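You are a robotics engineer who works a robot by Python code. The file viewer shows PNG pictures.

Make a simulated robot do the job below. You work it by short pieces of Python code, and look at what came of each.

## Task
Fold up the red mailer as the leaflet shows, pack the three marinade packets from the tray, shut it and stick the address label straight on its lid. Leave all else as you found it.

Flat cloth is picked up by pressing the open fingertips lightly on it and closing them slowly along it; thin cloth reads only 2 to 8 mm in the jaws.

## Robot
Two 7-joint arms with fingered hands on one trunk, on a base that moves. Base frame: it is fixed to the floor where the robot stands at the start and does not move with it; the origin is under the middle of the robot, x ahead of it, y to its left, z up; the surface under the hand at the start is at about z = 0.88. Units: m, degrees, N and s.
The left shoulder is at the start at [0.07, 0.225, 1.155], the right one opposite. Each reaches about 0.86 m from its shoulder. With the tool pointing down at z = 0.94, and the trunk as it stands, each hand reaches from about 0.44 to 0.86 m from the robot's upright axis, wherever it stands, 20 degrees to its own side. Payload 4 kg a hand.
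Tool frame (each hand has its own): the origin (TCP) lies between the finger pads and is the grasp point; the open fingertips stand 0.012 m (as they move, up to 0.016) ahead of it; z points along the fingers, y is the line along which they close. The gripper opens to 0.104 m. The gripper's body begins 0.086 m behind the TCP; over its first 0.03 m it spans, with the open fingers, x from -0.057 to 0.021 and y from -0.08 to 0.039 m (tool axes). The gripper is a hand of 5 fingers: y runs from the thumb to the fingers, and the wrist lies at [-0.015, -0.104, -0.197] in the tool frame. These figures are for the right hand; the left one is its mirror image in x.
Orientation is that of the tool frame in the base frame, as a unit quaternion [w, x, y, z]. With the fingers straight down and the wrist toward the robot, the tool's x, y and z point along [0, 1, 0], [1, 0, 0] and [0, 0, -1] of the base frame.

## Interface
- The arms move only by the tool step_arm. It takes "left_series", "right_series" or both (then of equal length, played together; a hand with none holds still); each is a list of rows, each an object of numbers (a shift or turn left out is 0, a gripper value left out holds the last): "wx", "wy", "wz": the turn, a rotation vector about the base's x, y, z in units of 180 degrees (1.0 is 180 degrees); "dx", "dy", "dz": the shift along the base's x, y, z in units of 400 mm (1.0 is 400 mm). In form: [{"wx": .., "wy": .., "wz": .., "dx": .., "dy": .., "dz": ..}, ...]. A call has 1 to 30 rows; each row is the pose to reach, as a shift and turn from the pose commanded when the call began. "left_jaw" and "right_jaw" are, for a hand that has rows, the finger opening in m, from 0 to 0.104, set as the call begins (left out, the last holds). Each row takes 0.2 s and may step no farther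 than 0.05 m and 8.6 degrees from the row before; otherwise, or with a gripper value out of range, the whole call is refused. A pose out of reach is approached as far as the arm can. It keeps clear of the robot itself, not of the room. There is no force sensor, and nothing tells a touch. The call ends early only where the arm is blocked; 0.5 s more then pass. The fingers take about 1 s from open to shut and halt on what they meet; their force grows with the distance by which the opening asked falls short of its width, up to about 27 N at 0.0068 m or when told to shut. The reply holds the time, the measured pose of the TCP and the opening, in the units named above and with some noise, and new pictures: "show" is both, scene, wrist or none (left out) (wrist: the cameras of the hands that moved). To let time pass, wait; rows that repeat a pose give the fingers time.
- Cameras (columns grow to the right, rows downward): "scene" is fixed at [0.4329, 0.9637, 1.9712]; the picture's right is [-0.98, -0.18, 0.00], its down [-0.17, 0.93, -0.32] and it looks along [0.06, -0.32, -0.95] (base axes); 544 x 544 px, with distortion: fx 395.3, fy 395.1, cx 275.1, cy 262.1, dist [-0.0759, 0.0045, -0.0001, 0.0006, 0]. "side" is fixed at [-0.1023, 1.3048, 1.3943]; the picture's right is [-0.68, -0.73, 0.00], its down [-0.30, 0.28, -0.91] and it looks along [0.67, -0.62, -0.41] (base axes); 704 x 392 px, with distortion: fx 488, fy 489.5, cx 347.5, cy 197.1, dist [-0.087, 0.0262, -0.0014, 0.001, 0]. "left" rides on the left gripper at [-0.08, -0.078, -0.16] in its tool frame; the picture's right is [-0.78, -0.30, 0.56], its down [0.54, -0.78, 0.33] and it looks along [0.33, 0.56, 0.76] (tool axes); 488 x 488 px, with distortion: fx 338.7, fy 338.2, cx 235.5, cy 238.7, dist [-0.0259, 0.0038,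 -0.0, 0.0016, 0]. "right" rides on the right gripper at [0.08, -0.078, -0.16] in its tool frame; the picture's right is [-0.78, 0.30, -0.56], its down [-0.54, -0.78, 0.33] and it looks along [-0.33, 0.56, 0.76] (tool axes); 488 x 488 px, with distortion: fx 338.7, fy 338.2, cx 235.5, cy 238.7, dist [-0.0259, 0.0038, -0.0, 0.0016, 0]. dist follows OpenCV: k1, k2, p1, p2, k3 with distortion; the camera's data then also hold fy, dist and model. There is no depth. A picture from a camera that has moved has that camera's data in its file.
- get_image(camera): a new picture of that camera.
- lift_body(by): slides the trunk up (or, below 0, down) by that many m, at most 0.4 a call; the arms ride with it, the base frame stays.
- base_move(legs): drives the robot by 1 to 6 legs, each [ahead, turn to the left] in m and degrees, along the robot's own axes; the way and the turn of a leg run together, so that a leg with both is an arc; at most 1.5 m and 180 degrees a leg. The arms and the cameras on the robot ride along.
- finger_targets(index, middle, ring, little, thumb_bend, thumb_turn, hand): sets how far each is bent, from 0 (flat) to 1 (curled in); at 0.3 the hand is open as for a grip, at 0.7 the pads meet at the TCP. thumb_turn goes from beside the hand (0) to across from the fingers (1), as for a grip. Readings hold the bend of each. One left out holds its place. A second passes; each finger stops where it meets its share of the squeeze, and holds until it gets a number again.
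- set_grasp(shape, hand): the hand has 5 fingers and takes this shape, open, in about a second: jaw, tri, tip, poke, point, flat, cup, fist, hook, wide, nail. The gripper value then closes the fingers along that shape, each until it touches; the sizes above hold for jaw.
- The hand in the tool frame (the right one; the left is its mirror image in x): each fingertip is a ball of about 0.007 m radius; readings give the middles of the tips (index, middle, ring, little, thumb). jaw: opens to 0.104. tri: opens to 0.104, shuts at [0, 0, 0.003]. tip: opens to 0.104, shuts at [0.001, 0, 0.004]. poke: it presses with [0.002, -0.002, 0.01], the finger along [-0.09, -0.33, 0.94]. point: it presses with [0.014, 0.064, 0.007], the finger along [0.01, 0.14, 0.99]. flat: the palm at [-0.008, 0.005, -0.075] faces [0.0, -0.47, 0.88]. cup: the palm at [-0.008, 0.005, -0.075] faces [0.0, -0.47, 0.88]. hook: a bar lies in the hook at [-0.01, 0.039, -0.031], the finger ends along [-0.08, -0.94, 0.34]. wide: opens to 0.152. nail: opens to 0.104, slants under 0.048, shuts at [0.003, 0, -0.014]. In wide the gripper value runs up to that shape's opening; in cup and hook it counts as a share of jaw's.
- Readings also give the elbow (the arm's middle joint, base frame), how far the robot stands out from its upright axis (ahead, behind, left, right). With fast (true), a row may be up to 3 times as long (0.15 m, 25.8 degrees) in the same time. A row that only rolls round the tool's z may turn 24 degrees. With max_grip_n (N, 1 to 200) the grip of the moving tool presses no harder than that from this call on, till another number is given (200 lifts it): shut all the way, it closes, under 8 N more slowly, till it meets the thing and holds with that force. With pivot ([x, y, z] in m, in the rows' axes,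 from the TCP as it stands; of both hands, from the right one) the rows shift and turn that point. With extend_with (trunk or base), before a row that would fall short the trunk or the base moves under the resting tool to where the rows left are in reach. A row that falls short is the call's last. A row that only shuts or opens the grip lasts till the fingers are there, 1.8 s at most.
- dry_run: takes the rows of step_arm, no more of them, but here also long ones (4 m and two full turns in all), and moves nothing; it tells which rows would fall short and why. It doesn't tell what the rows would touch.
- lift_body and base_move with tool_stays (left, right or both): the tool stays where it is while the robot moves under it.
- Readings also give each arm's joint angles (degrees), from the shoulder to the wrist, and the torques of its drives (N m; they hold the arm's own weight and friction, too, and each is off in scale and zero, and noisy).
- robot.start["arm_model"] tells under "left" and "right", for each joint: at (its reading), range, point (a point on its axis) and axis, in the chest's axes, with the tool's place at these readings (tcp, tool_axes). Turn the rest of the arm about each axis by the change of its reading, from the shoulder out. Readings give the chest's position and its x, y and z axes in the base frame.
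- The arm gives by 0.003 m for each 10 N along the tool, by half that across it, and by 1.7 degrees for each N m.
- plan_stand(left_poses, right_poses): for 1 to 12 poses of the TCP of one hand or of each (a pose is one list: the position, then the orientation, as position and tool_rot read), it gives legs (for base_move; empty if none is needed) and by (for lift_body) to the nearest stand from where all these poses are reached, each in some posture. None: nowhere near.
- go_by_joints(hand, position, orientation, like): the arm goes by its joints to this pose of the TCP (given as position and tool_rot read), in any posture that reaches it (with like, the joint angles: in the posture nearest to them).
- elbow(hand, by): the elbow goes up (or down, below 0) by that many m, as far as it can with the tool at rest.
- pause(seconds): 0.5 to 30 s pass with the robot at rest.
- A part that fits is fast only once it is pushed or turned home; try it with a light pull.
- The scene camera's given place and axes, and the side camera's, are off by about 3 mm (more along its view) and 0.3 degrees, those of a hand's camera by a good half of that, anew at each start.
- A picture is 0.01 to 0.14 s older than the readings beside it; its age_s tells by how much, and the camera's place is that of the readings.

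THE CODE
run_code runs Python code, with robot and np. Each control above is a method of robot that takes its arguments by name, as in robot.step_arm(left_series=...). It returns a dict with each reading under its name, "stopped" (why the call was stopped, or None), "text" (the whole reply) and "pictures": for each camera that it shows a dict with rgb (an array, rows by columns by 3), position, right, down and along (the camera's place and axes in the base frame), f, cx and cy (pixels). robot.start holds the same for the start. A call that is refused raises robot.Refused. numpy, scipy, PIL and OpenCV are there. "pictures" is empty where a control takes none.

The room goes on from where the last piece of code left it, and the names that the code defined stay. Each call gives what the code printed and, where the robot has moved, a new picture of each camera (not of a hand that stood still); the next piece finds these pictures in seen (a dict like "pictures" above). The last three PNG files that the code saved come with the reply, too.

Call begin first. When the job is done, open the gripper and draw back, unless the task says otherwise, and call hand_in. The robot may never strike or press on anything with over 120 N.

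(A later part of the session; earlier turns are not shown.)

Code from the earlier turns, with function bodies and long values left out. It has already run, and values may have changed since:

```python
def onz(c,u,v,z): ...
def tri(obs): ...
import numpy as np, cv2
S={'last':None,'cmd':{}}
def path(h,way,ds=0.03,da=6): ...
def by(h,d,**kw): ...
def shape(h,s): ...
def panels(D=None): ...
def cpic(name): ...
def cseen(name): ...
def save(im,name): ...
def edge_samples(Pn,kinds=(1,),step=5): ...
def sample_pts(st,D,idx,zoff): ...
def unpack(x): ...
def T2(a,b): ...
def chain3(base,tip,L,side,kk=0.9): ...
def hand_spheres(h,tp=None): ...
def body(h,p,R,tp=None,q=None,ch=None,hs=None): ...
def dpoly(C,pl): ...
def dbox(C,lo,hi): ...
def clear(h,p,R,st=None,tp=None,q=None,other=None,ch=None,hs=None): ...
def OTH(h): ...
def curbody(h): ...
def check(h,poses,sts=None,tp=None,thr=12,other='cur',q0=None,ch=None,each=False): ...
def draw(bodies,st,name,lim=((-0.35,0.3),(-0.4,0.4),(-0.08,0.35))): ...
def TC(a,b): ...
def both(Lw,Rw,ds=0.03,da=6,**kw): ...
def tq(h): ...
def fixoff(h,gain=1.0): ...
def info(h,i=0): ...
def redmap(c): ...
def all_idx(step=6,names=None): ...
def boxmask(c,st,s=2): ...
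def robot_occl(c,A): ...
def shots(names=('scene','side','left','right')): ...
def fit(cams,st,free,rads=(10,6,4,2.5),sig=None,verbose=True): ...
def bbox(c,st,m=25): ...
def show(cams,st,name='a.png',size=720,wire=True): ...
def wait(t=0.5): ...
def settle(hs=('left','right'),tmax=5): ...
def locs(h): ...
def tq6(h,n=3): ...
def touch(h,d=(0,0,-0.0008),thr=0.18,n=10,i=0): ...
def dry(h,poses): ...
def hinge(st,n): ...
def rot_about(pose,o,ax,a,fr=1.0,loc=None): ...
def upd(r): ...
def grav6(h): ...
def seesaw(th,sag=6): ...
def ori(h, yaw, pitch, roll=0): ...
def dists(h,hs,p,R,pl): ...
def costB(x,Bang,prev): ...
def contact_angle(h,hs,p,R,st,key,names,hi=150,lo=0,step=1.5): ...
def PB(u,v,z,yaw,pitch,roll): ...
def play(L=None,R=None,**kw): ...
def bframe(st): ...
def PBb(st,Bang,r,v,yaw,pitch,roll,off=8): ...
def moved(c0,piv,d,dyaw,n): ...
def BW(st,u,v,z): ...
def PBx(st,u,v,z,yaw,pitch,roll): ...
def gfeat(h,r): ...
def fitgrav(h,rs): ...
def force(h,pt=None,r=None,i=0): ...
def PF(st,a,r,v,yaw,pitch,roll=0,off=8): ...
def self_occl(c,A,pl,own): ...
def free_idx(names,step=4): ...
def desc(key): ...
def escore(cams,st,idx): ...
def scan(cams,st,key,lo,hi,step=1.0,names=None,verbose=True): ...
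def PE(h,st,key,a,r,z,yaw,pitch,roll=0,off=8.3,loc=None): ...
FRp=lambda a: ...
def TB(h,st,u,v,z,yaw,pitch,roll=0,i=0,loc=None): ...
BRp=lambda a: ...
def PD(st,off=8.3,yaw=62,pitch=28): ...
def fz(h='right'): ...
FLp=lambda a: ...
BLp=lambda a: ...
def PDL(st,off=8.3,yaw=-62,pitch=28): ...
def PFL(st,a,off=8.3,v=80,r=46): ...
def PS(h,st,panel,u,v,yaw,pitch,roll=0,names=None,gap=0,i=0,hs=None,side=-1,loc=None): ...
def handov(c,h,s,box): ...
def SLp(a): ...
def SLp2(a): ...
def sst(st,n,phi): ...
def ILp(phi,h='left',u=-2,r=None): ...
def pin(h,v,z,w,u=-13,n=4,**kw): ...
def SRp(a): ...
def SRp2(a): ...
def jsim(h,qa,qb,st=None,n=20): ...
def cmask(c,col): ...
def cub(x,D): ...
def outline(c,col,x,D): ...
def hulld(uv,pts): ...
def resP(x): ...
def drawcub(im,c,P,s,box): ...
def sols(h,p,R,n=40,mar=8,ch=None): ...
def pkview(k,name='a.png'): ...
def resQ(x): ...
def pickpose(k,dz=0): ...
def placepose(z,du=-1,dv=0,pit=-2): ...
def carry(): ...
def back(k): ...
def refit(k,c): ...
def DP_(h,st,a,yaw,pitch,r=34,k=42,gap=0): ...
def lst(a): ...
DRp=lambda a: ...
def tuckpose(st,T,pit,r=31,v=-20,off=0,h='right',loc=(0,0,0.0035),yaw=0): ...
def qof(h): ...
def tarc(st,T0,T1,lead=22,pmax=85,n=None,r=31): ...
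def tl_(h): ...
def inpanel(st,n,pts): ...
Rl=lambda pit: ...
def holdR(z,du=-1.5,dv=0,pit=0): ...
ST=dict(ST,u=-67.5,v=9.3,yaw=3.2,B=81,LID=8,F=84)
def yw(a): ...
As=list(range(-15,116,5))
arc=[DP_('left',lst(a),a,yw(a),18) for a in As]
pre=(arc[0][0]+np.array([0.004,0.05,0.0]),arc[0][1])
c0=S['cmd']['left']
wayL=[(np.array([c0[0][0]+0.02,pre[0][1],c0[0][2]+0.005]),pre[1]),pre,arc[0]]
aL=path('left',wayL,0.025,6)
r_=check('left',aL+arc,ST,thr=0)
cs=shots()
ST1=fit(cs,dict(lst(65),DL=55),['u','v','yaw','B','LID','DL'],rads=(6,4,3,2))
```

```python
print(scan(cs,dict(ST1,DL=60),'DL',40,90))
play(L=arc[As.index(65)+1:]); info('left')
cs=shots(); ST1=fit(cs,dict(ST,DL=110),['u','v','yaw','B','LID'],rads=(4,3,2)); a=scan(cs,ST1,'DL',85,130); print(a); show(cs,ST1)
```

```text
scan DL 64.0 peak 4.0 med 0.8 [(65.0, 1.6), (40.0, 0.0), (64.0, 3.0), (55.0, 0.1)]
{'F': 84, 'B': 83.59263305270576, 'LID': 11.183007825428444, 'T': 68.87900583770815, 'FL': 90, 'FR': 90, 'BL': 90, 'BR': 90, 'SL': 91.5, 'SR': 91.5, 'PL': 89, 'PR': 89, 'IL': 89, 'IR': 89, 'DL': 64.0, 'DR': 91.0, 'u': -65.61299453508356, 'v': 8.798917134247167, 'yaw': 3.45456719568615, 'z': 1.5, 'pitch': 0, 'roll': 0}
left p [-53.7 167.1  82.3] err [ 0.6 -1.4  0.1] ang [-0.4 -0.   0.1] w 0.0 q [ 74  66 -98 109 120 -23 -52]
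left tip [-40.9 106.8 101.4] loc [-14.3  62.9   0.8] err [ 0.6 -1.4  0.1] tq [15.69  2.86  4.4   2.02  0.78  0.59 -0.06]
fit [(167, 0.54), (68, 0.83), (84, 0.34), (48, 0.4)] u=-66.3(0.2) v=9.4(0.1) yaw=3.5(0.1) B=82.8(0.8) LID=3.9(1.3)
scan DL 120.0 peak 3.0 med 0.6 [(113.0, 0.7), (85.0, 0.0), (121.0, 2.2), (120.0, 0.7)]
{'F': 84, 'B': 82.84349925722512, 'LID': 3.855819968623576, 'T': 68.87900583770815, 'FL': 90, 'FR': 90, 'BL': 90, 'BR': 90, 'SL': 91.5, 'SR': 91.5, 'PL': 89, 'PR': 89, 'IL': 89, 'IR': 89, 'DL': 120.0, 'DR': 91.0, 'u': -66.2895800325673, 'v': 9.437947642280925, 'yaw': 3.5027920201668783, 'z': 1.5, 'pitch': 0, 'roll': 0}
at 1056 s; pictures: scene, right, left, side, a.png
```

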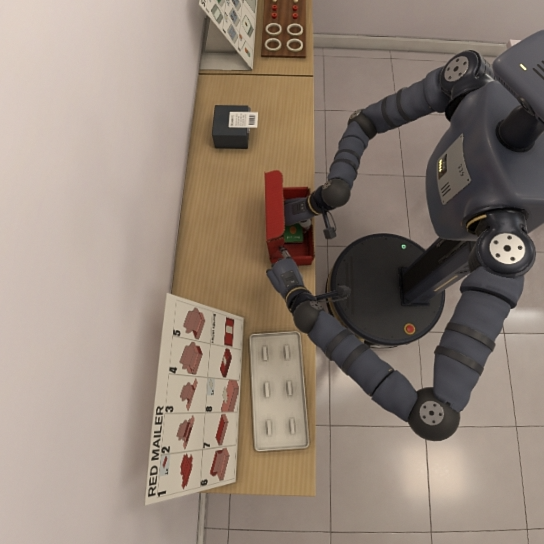

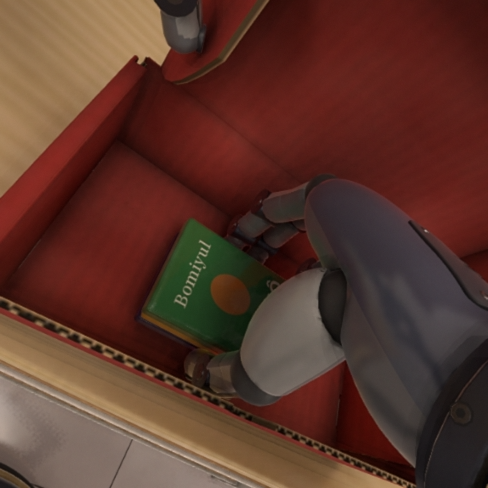

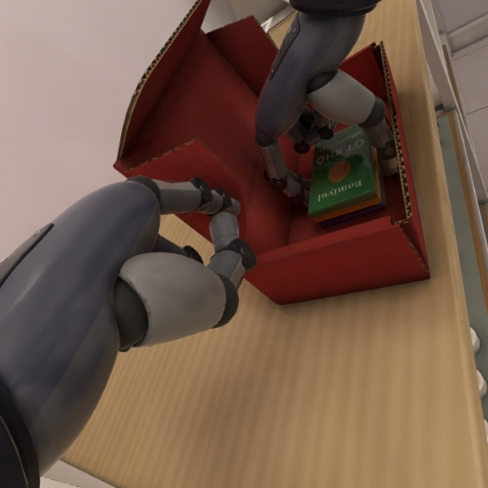

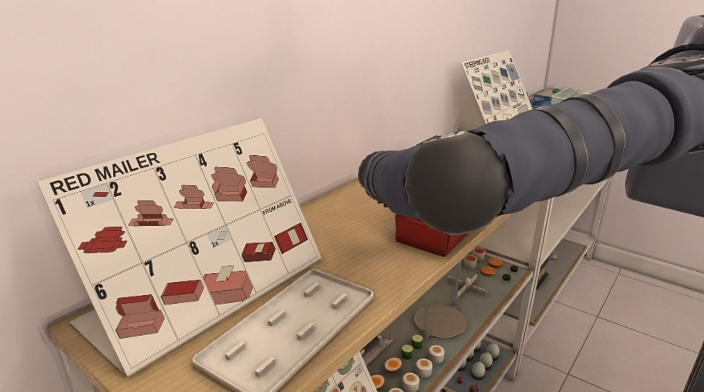

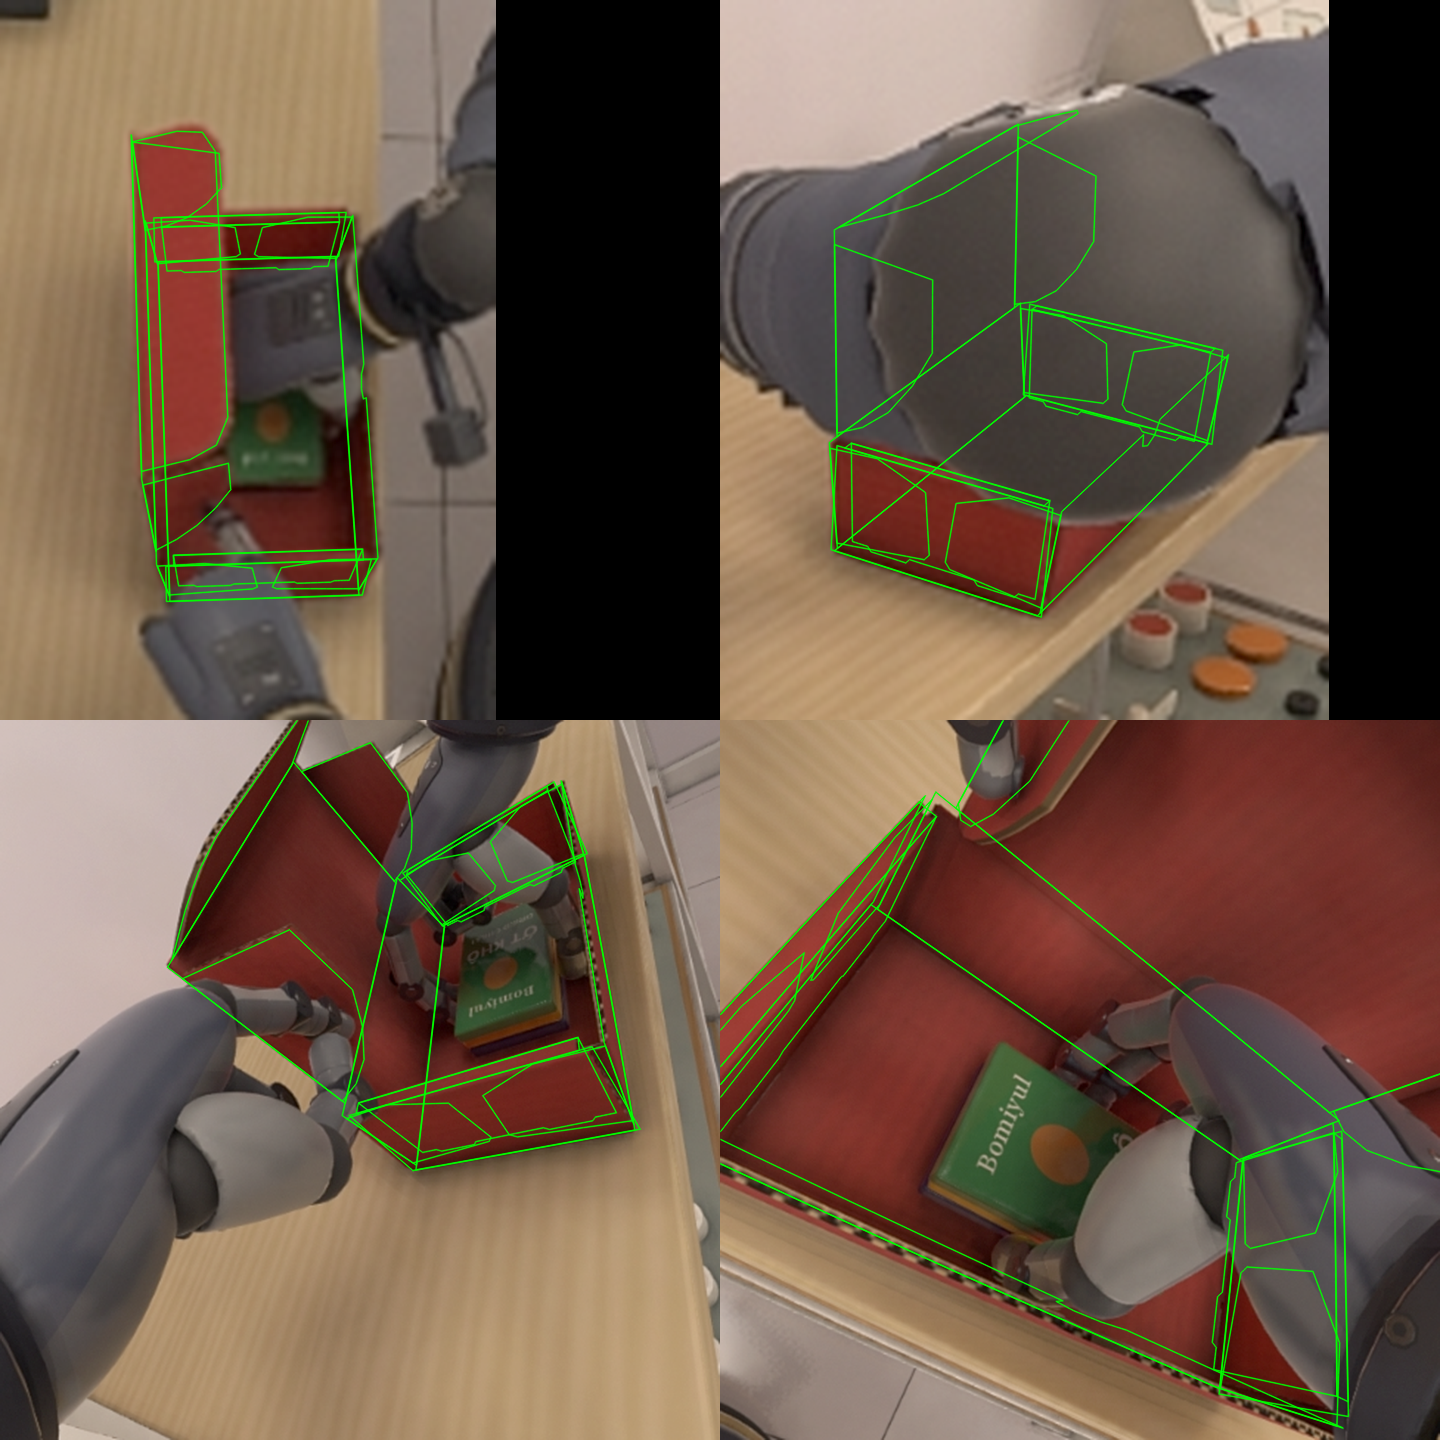

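```python
wait(5)
back=arc[As.index(75):-1][::-1]; play(L=back); by('left',(0,0.015,0),quiet=True); wait(1)
cs=shots(); ST1=fit(cs,dict(ST,DL=92),['u','v','yaw','B','LID','T','F'],rads=(4,3,2)); ST1=scan(cs,ST1,'DL',75,110); ST1=scan(cs,ST1,'DR',75,110); show(cs,ST1)
```

```text
left p [-48.7 192.2  82.5] err [ 1.6 -0.9  2.8] ang [-0.3 -0.2  0.3] w 0.0959 q [ 71  66 -93 102 133 -35 -70]
fit [(195, 0.71), (43, 0.79), (38, 1.14), (51, 0.23)] u=-64.3(0.2) v=9.6(0.1) yaw=3.4(0.1) B=85.3(0.9) LID=0.6(1.5) T=74.1(6.1) F=80.4(0.9)
scan DL 89.0 peak 5.6 med 1.6 [(87.0, 1.3), (75.0, 0.0), (90.0, 4.4), (89.0, 0.8)]
scan DR 79.0 peak 3.1 med 1.6 [(93.0, 0.7), (75.0, 0.0), (79.0, 2.5), (75.0, 0.0)]
at 1065 s; pictures: scene, left, side, a.png
```

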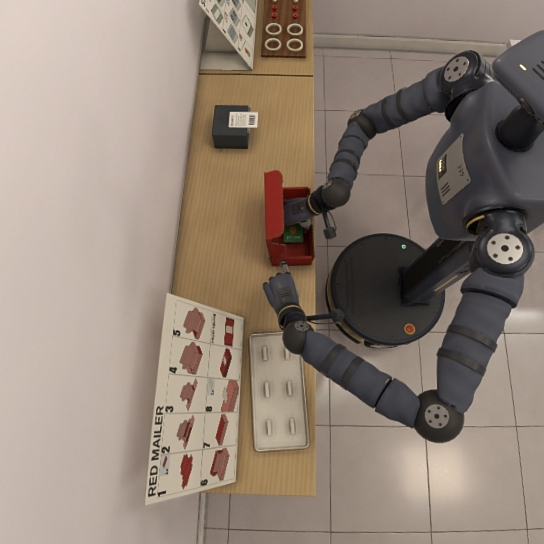

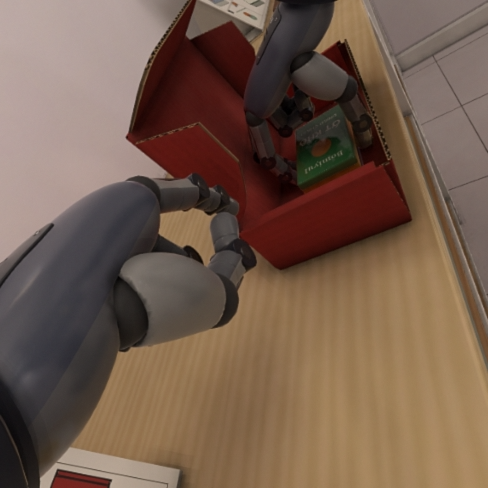

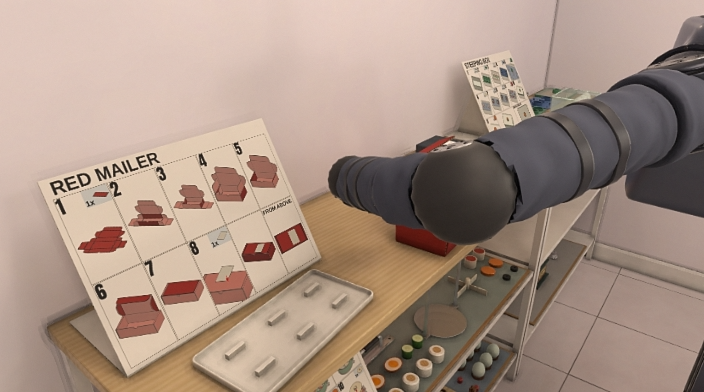

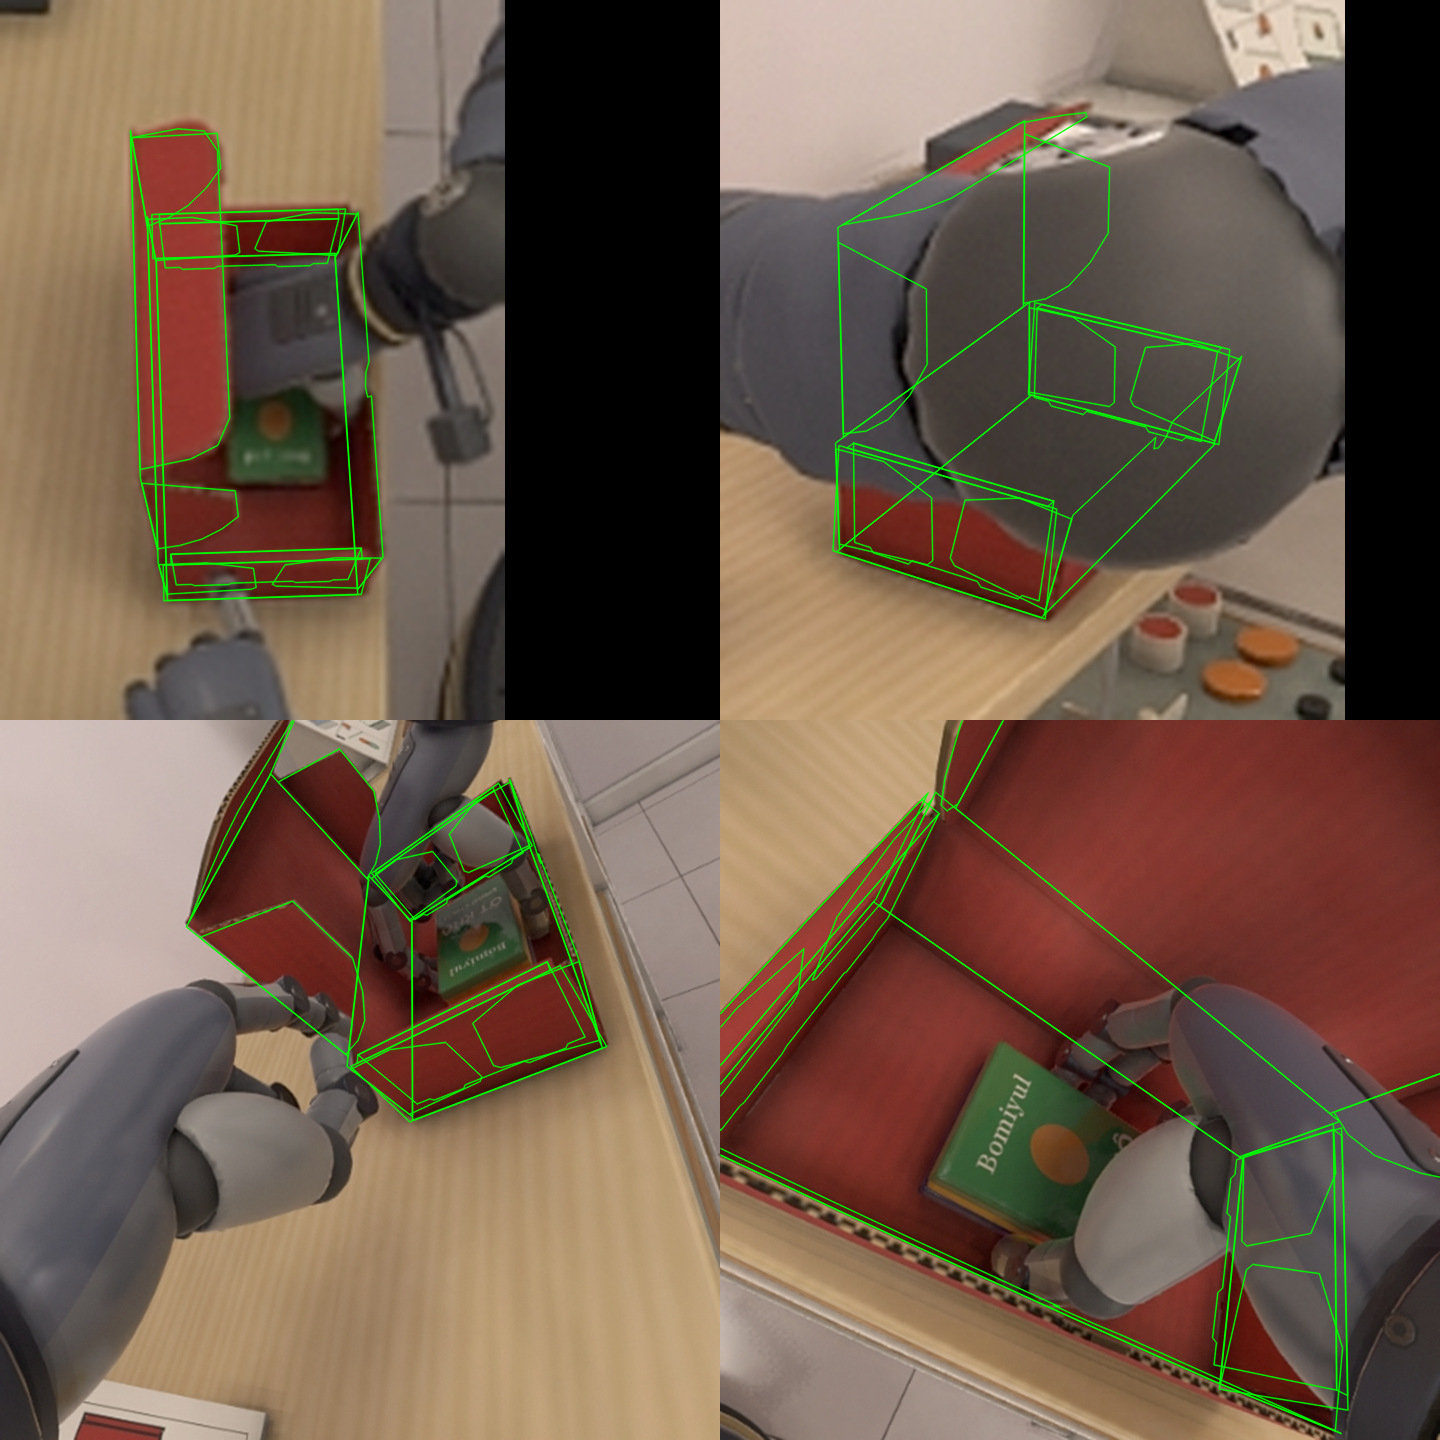

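```python
from PIL import Image
def crop(c,box,s=5,gamma=0.6):
    im=Image.fromarray((255*(c['rgb']/255.)**gamma).astype(np.uint8)).crop(box); return im.resize((im.width*s,im.height*s),Image.BICUBIC)
print(cs['right'].keys())
A=crop(cs['right'],(80,0,220,140),6); B_=crop(cs['left'],(110,90,290,270),5)
im=Image.new('RGB',(A.width+B_.width,max(A.height,B_.height))); im.paste(A,(0,0)); im.paste(B_,(A.width,0)); im.save('a.png')
print(panels()['DL']); print(panels()['T']); print(panels()['IL']); print(panels()['F'])
```

```text
dict_keys(['position', 'right', 'down', 'along', 'f', 'cx', 'cy', 'fy', 'dist', 'model', 'age_s', 'rgb', 'bodies', 'red'])
('LID', (0, 103.0), (1, 0, 0), [(117.1320659658403, 103.0), (121.1320659658403, 116.0), (130.1320659658403, 129.0), (145.1320659658403, 141.0), (163.1320659658403, 150.708784010573), (201.1320659658403, 150.708784010573), (217.1320659658403, 103.0)], [2, 2, 2, 2, 1, 1, 0])
('LID', (224.5736091776288, 0), (0, -1, 0), [(224.5736091776288, -98.32490181798437), (252.1072612692397, -97.32490181798437), (267.1072612692397, -92.32490181798437), (274.1072612692397, -78.32490181798437), (274.1072612692397, 78.32490181798437), (267.1072612692397, 92.32490181798437), (252.1072612692397, 97.32490181798437), (224.5736091776288, 98.32490181798437)], [1, 0, 0, 1, 0, 0, 1, 0])
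('PL', (0, 178.75968907416558), (1, 0, 0), [(-53.975043510305625, 178.75968907416558), (-50.93088319584328, 233.96025910924735), (-42, 233.96025910924735), (-40, 236.46025910924735), (-20, 236.46025910924735), (-18, 233.96025910924735), (18, 233.96025910924735), (20, 236.46025910924735), (40, 236.46025910924735), (42, 233.96025910924735), (50.93088319584328, 233.96025910924735), (53.975043510305625, 178.75968907416558)], [1, 1, 0, 0, 0, 1, 0, 0, 0, 1, 1, 0])
('base', (-56.44797250511036, 0), (0, 1, 0), [(-56.44797250511036, -110.75968907416558), (-56.44797250511036, 110.75968907416558), (-114.0868867354231, 110.75968907416558), (-114.0868867354231, 11), (-106.0868867354231, 8), (-103.0868867354231, 0), (-106.0868867354231, -8), (-114.0868867354231, -11), (-114.0868867354231, -110.75968907416558)], [0, 0, 1, 0, 0, 0, 0, 1, 0])
at 1065 s; pictures: a.png
```

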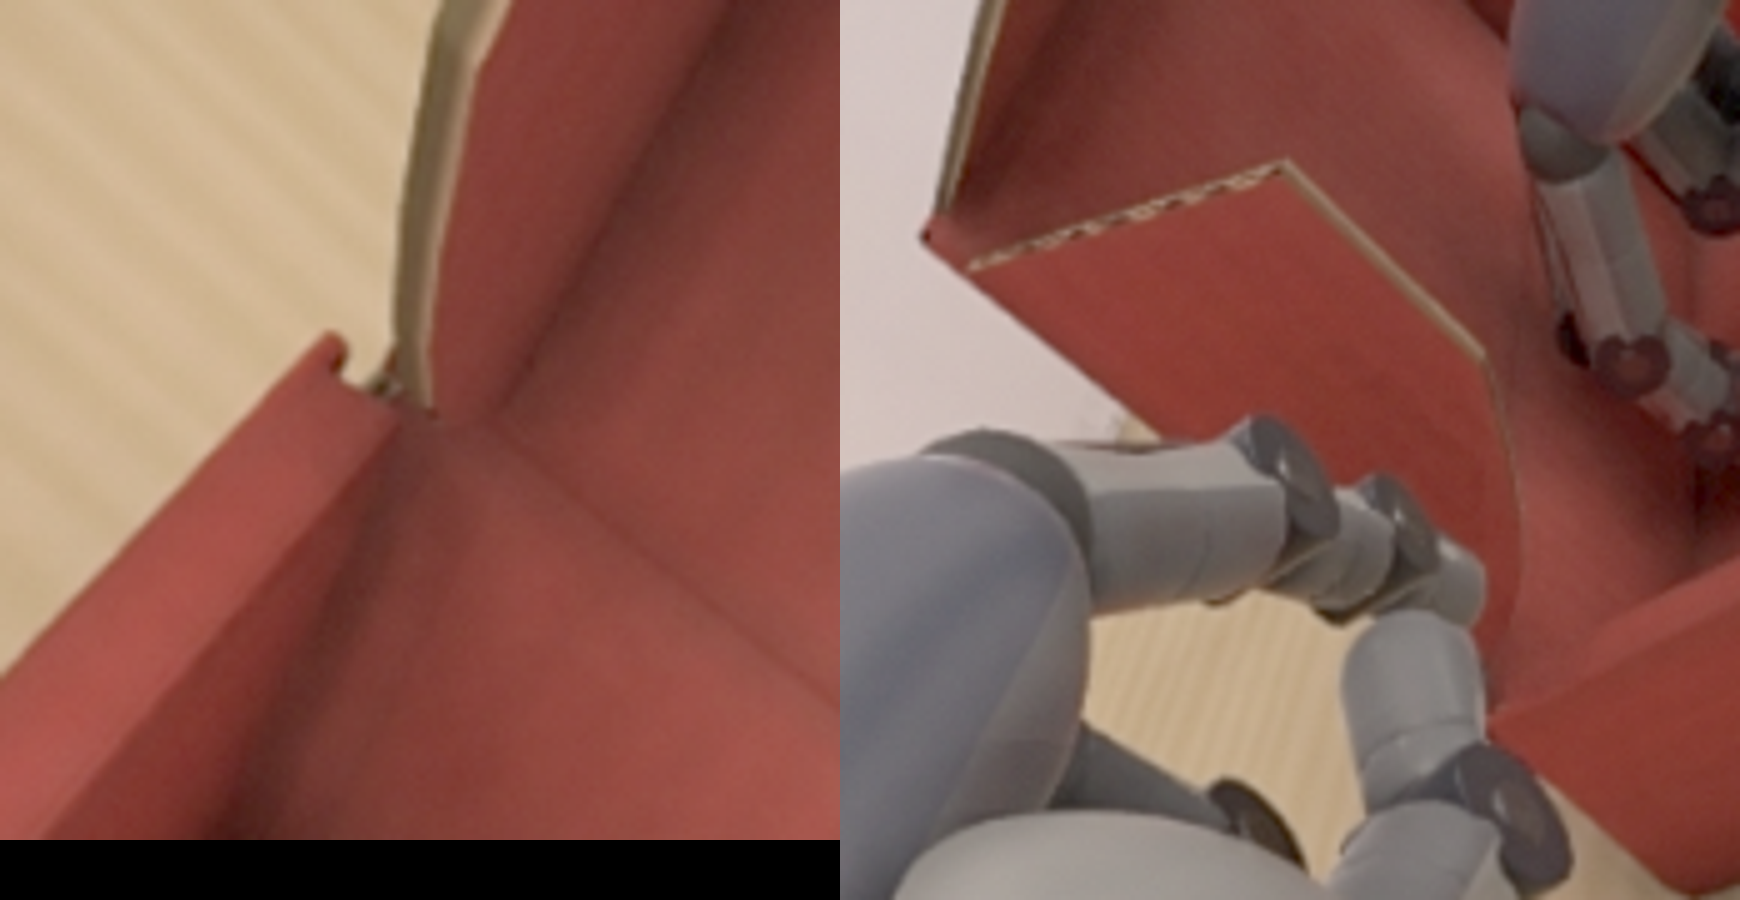

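```python
As2=list(range(80,116,5))+[118]
arc2=[DP_('left',lst(a),a,yw(a),18) for a in As2]
play(L=path('left',[arc2[0]],0.01,5)+arc2[1:]); wait(12)
cs=shots(); ST1=fit(cs,dict(ST,DL=120,LID=4,B=82,u=-66.3),['u','v','yaw','B','LID'],rads=(4,3,2)); ST1=scan(cs,ST1,'DL',100,135)
play(L=arc2[:-1][::-1]); by('left',(0,0.02,0),quiet=True); wait(3)
cs=shots(); ST1=fit(cs,dict(ST,DL=93,LID=4,B=82,u=-66.3),['u','v','yaw','B','LID'],rads=(4,3,2)); ST1=scan(cs,ST1,'DL',75,110); show(cs,ST1)
```

```text
left p [-52.5 164.1  84.1] err [ 1.3 -0.2  0.9] ang [-0.3 -0.3 -0.3] w 0.0959 q [ 75  66 -99 109 119 -23 -51]
fit [(157, 0.52), (75, 0.87), (83, 0.5), (40, 0.23)] u=-66.4(0.2) v=9.4(0.1) yaw=3.4(0.1) B=82.8(0.7) LID=2.0(1.1)
scan DL 125.0 peak 2.5 med 0.8 [(109.0, 0.7), (100.0, 0.0), (125.0, 1.8), (125.0, 0.7)]
left p [-51.2 185.9  81.2] err [ 0.9 -1.9  0.2] ang [-0.2 -0.1  0.2] w 0.0959 q [ 70  66 -92 103 130 -33 -67]
fit [(194, 0.55), (45, 0.87), (57, 0.7), (54, 1.95)] u=-65.7(0.4) v=9.5(0.1) yaw=3.6(0.2) B=83.1(1.0) LID=2.0(1.5)
scan DL 97.0 peak 4.6 med 1.1 [(95.0, 0.7), (75.0, 0.0), (98.0, 4.0), (97.0, 0.4)]
at 1085 s; pictures: scene, side, a.png
```

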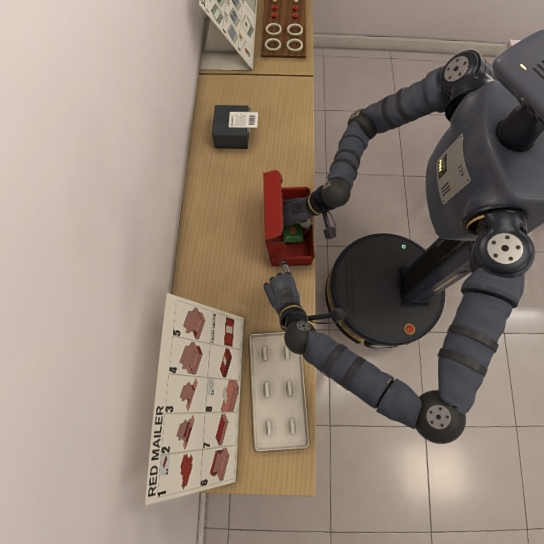

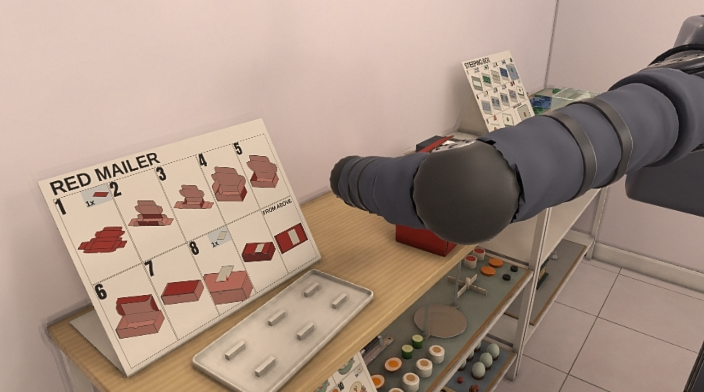

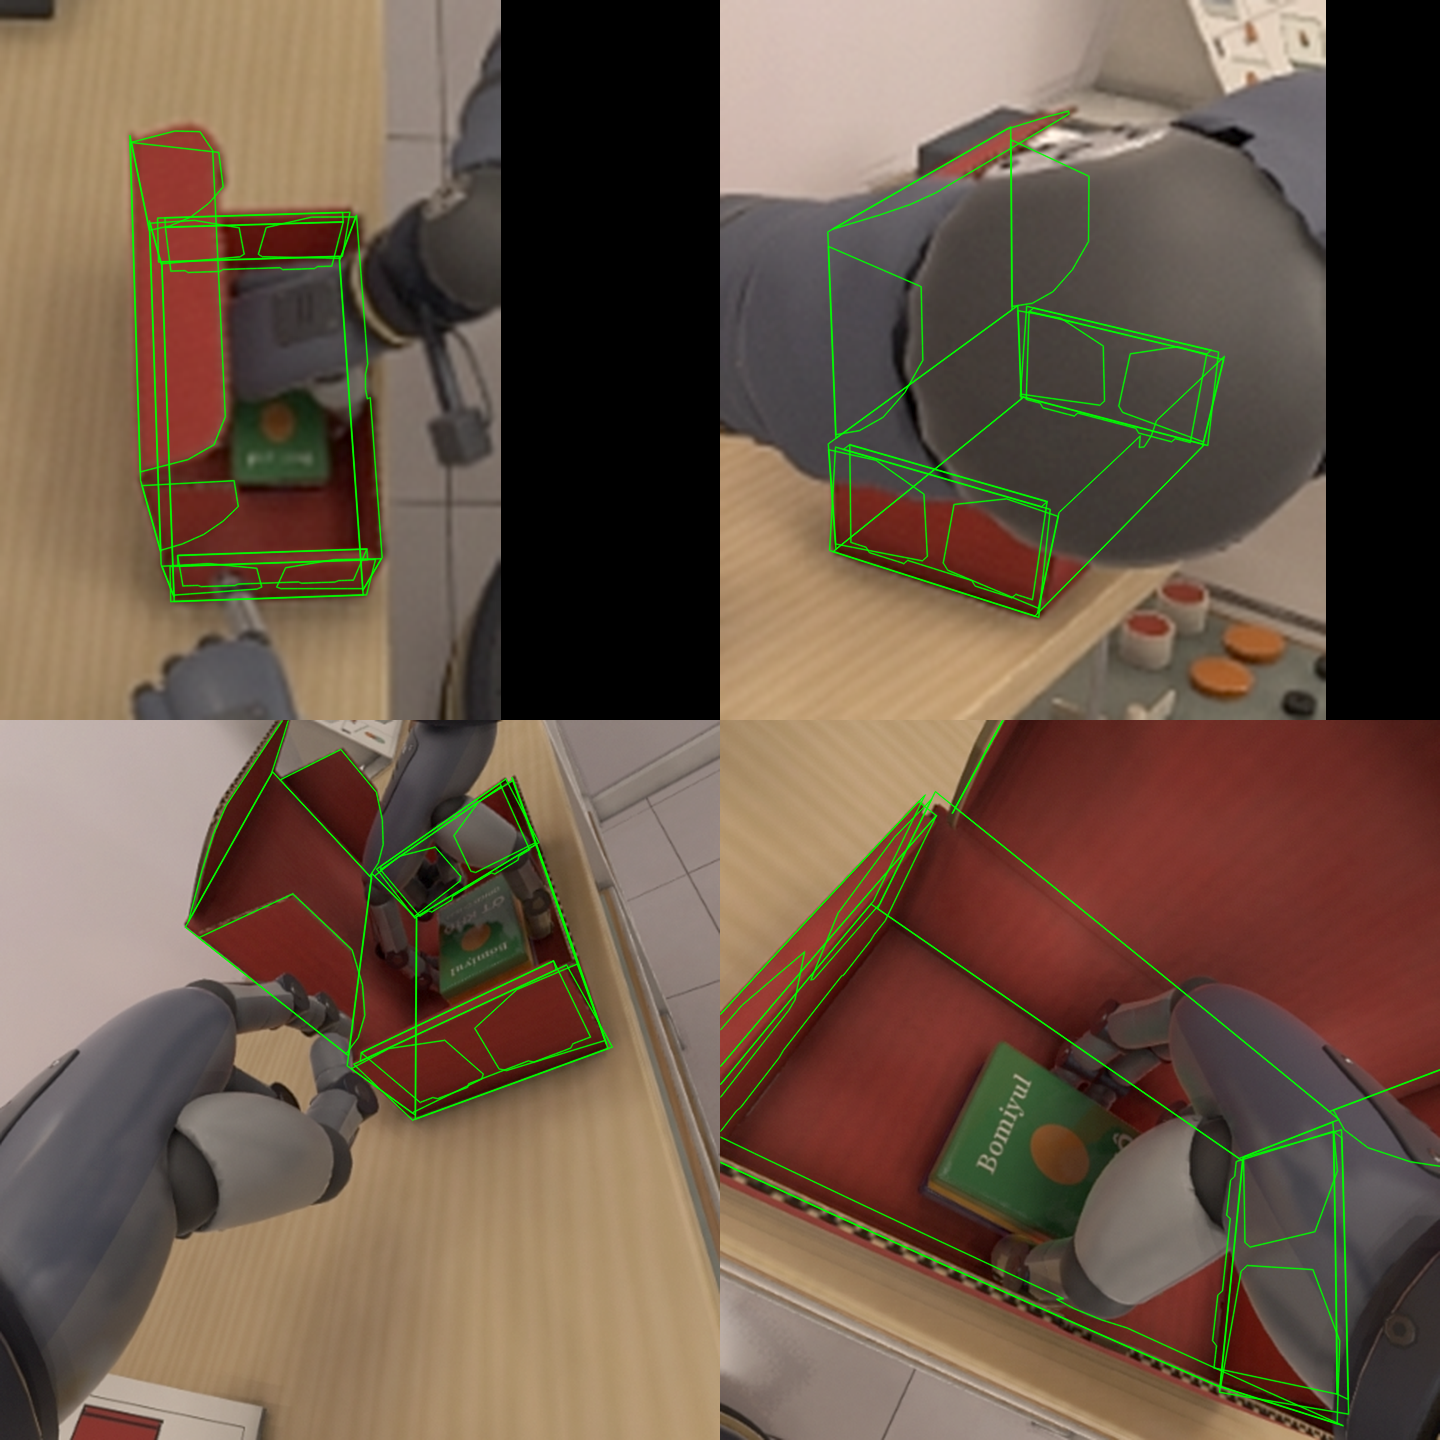

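```python
ST=dict(ST1,u=-66.2,v=9.4,yaw=3.5,B=82.8,LID=2.3,DL=96,DR=91,T=69,F=84)
c0=S['cmd']['right']
wayR=[(c0[0]+[0.001,0,0.012],c0[1]),(c0[0]+[0.002,0,0.035],c0[1]),holdR(52,-2,5,4),holdR(80,-12,3,12),holdR(115,-38,0,30),holdR(150,-60,0,35)]
aR=path('right',wayR,0.02,6); _=check('right',aR,ST,thr=20); dry('right',aR)
play(R=aR)
by('left',(0,0.04,0.0)); shape('left','fist')
cs=shots(); ST1=fit(cs,ST,['u','v','yaw','B','LID','T','F','DL','DR'],rads=(4,3,2)); show(cs,ST1)
```

```text
right ik 0.0 q [  37   16  -82  134  -33 -106   68] {'table': (8.8, 'iT', 0), 'base': (5.7, 'iT', 0), 'F': (2.3, 't3', 0), 'B': (7.0, 'm2', 0), 'LID': (7.7, 'm2', 1), 'T': (18.1, 'm1', 5)}
dry: every row is in reach
right fingertips at the last pose, as now bent (base frame): [[0.43, 0.483, 1.048], [0.432, 0.466, 1.049], [0.372, 0.437, 1.076], [0.369, 0.425, 1.08], [0.375, 0.463, 1.009]]
right p [-129.7    4.9  152. ] err [-1.6 -0.8 -0.9] ang [ 0.2 -0.2 -0.1] w 0.0613 q [  33   16  -79  135  -36 -104   64]
left p [-49.1 245.2  79.8] err [ 3.  -2.6 -1.2] ang [-0.1  0.1  0.3] w 0.0959 q [ 67  71 -88  98 137 -41 -78]
fit [(205, 0.55), (1, 2.02), (147, 0.34), (74, 0.72)] u=-67.8(0.4) v=6.8(0.3) yaw=2.8(0.2) B=81.2(0.7) LID=3.7(1.1) T=69.9(0.7) F=84.2(0.7) DL=96.0(30.0) DR=96.9(3.3)
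at 1091 s; pictures: scene, right, left, side, a.png
```

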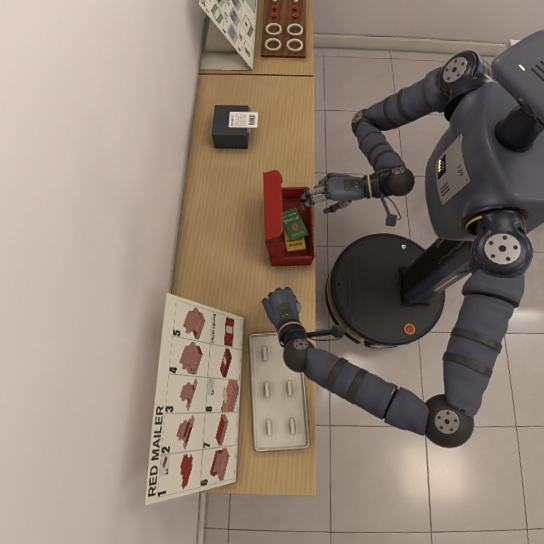

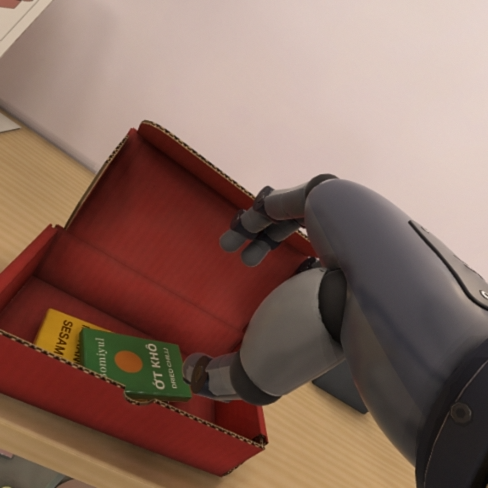

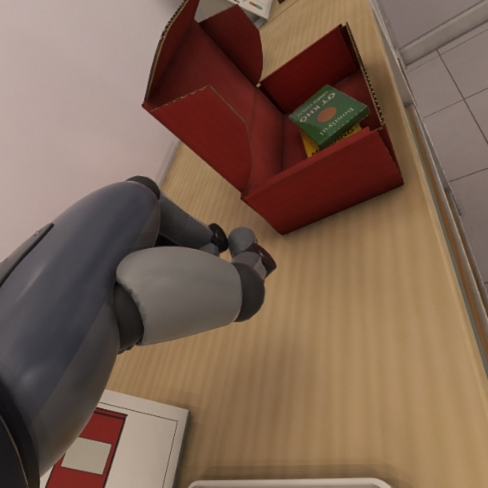

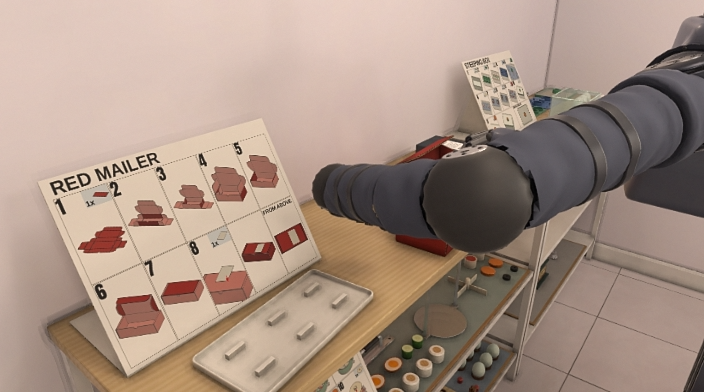

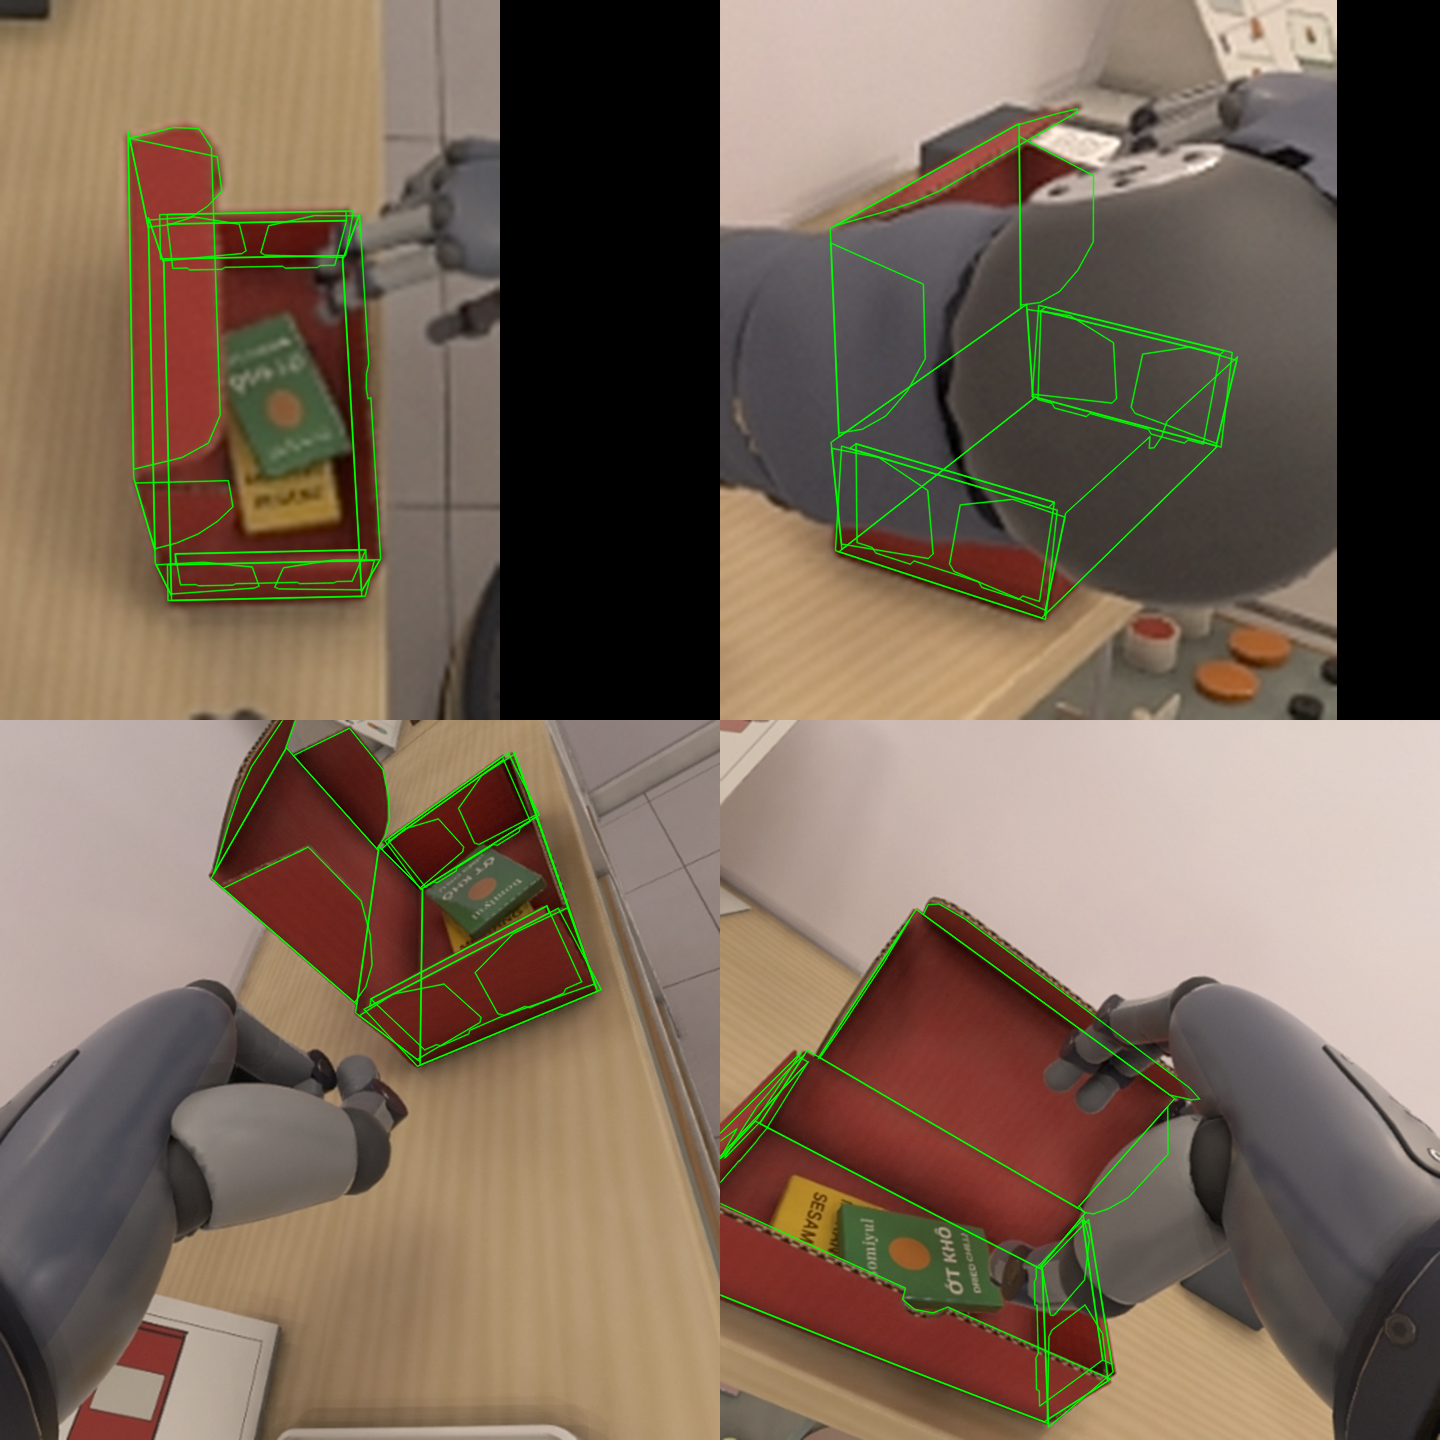

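```python
ST=dict(ST1,DL=96,DR=93)
A=crop(cs['right'],(10,280,230,430),4,0.7); B_=crop(cs['left'],(270,60,400,180),5,0.7); C=crop(cs['scene'],(265,190,325,265),10,0.7)
im=Image.new('RGB',(A.width+B_.width,600+750)); im.paste(A,(0,0)); im.paste(B_,(A.width,0)); im.paste(C,(0,600)); im.save('a.png')
```

```text
at 1091 s; pictures: a.png
```

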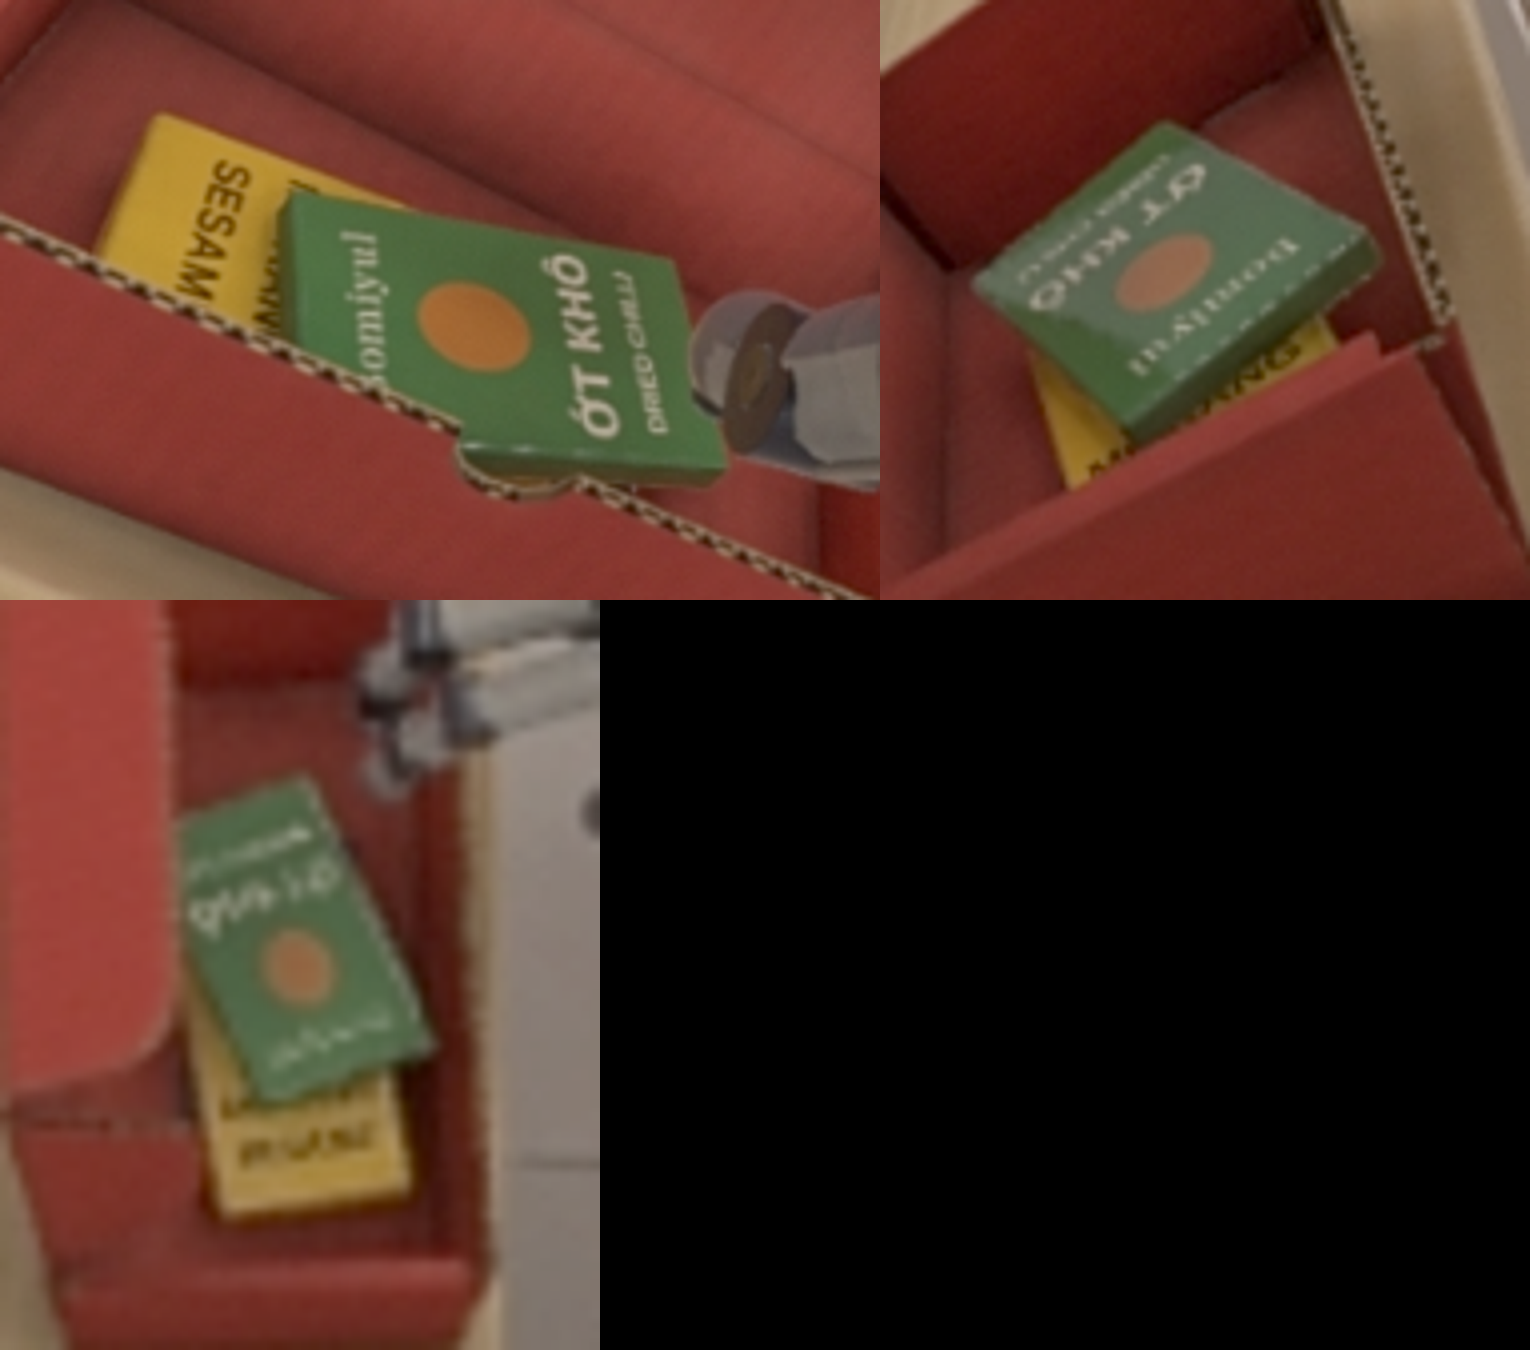

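```python
Rb,tb=bframe(ST); toB=lambda P:np.round((np.array(P)-tb)@Rb*1000,1)
cR,cL,cS=cs['right'],cs['left'],cs['scene']
for n,obs in (('BL',[(cR,83,329),(cL,319.4,145)]),('BR',[(cR,178.8,344.5),(cL,288.6,117.4)]),('FR',[(cR,191.8,394),(cL,326.6,84.2)]),('FL',[(cL,367.6,105.6),(cS,308.6,234.3)])):
    try:
        t=tri(obs); print(n,toB(t[0] if isinstance(t,tuple) else t), t[1] if isinstance(t,tuple) else '')
    except Exception as e: print(n,e); break
print('yellow',toB(onz(cR,50,308.5,0.02)),toB(onz(cS,287,251.8,0.02)),toB(onz(cS,306,249.2,0.02)))
```

```text
BL [-0.8 45.7 28.5] [1.3204309502857083, 1.0098125294682172]
BR [ 35.5 -44.1  28.3] [0.04252703837344132, 0.03351299774379395]
FR [-17.  -60.6  30.8] [0.03522403489106894, 0.024795304683058465]
FL [-53.2  32.7  34.1] [1.3530993582831587, 0.36951679352710853]
yellow [10.9 76.  20. ] [10.9 81.  20. ] [-45.6  74.   20. ]
at 1091 s; pictures: none, as the robot has not moved
```

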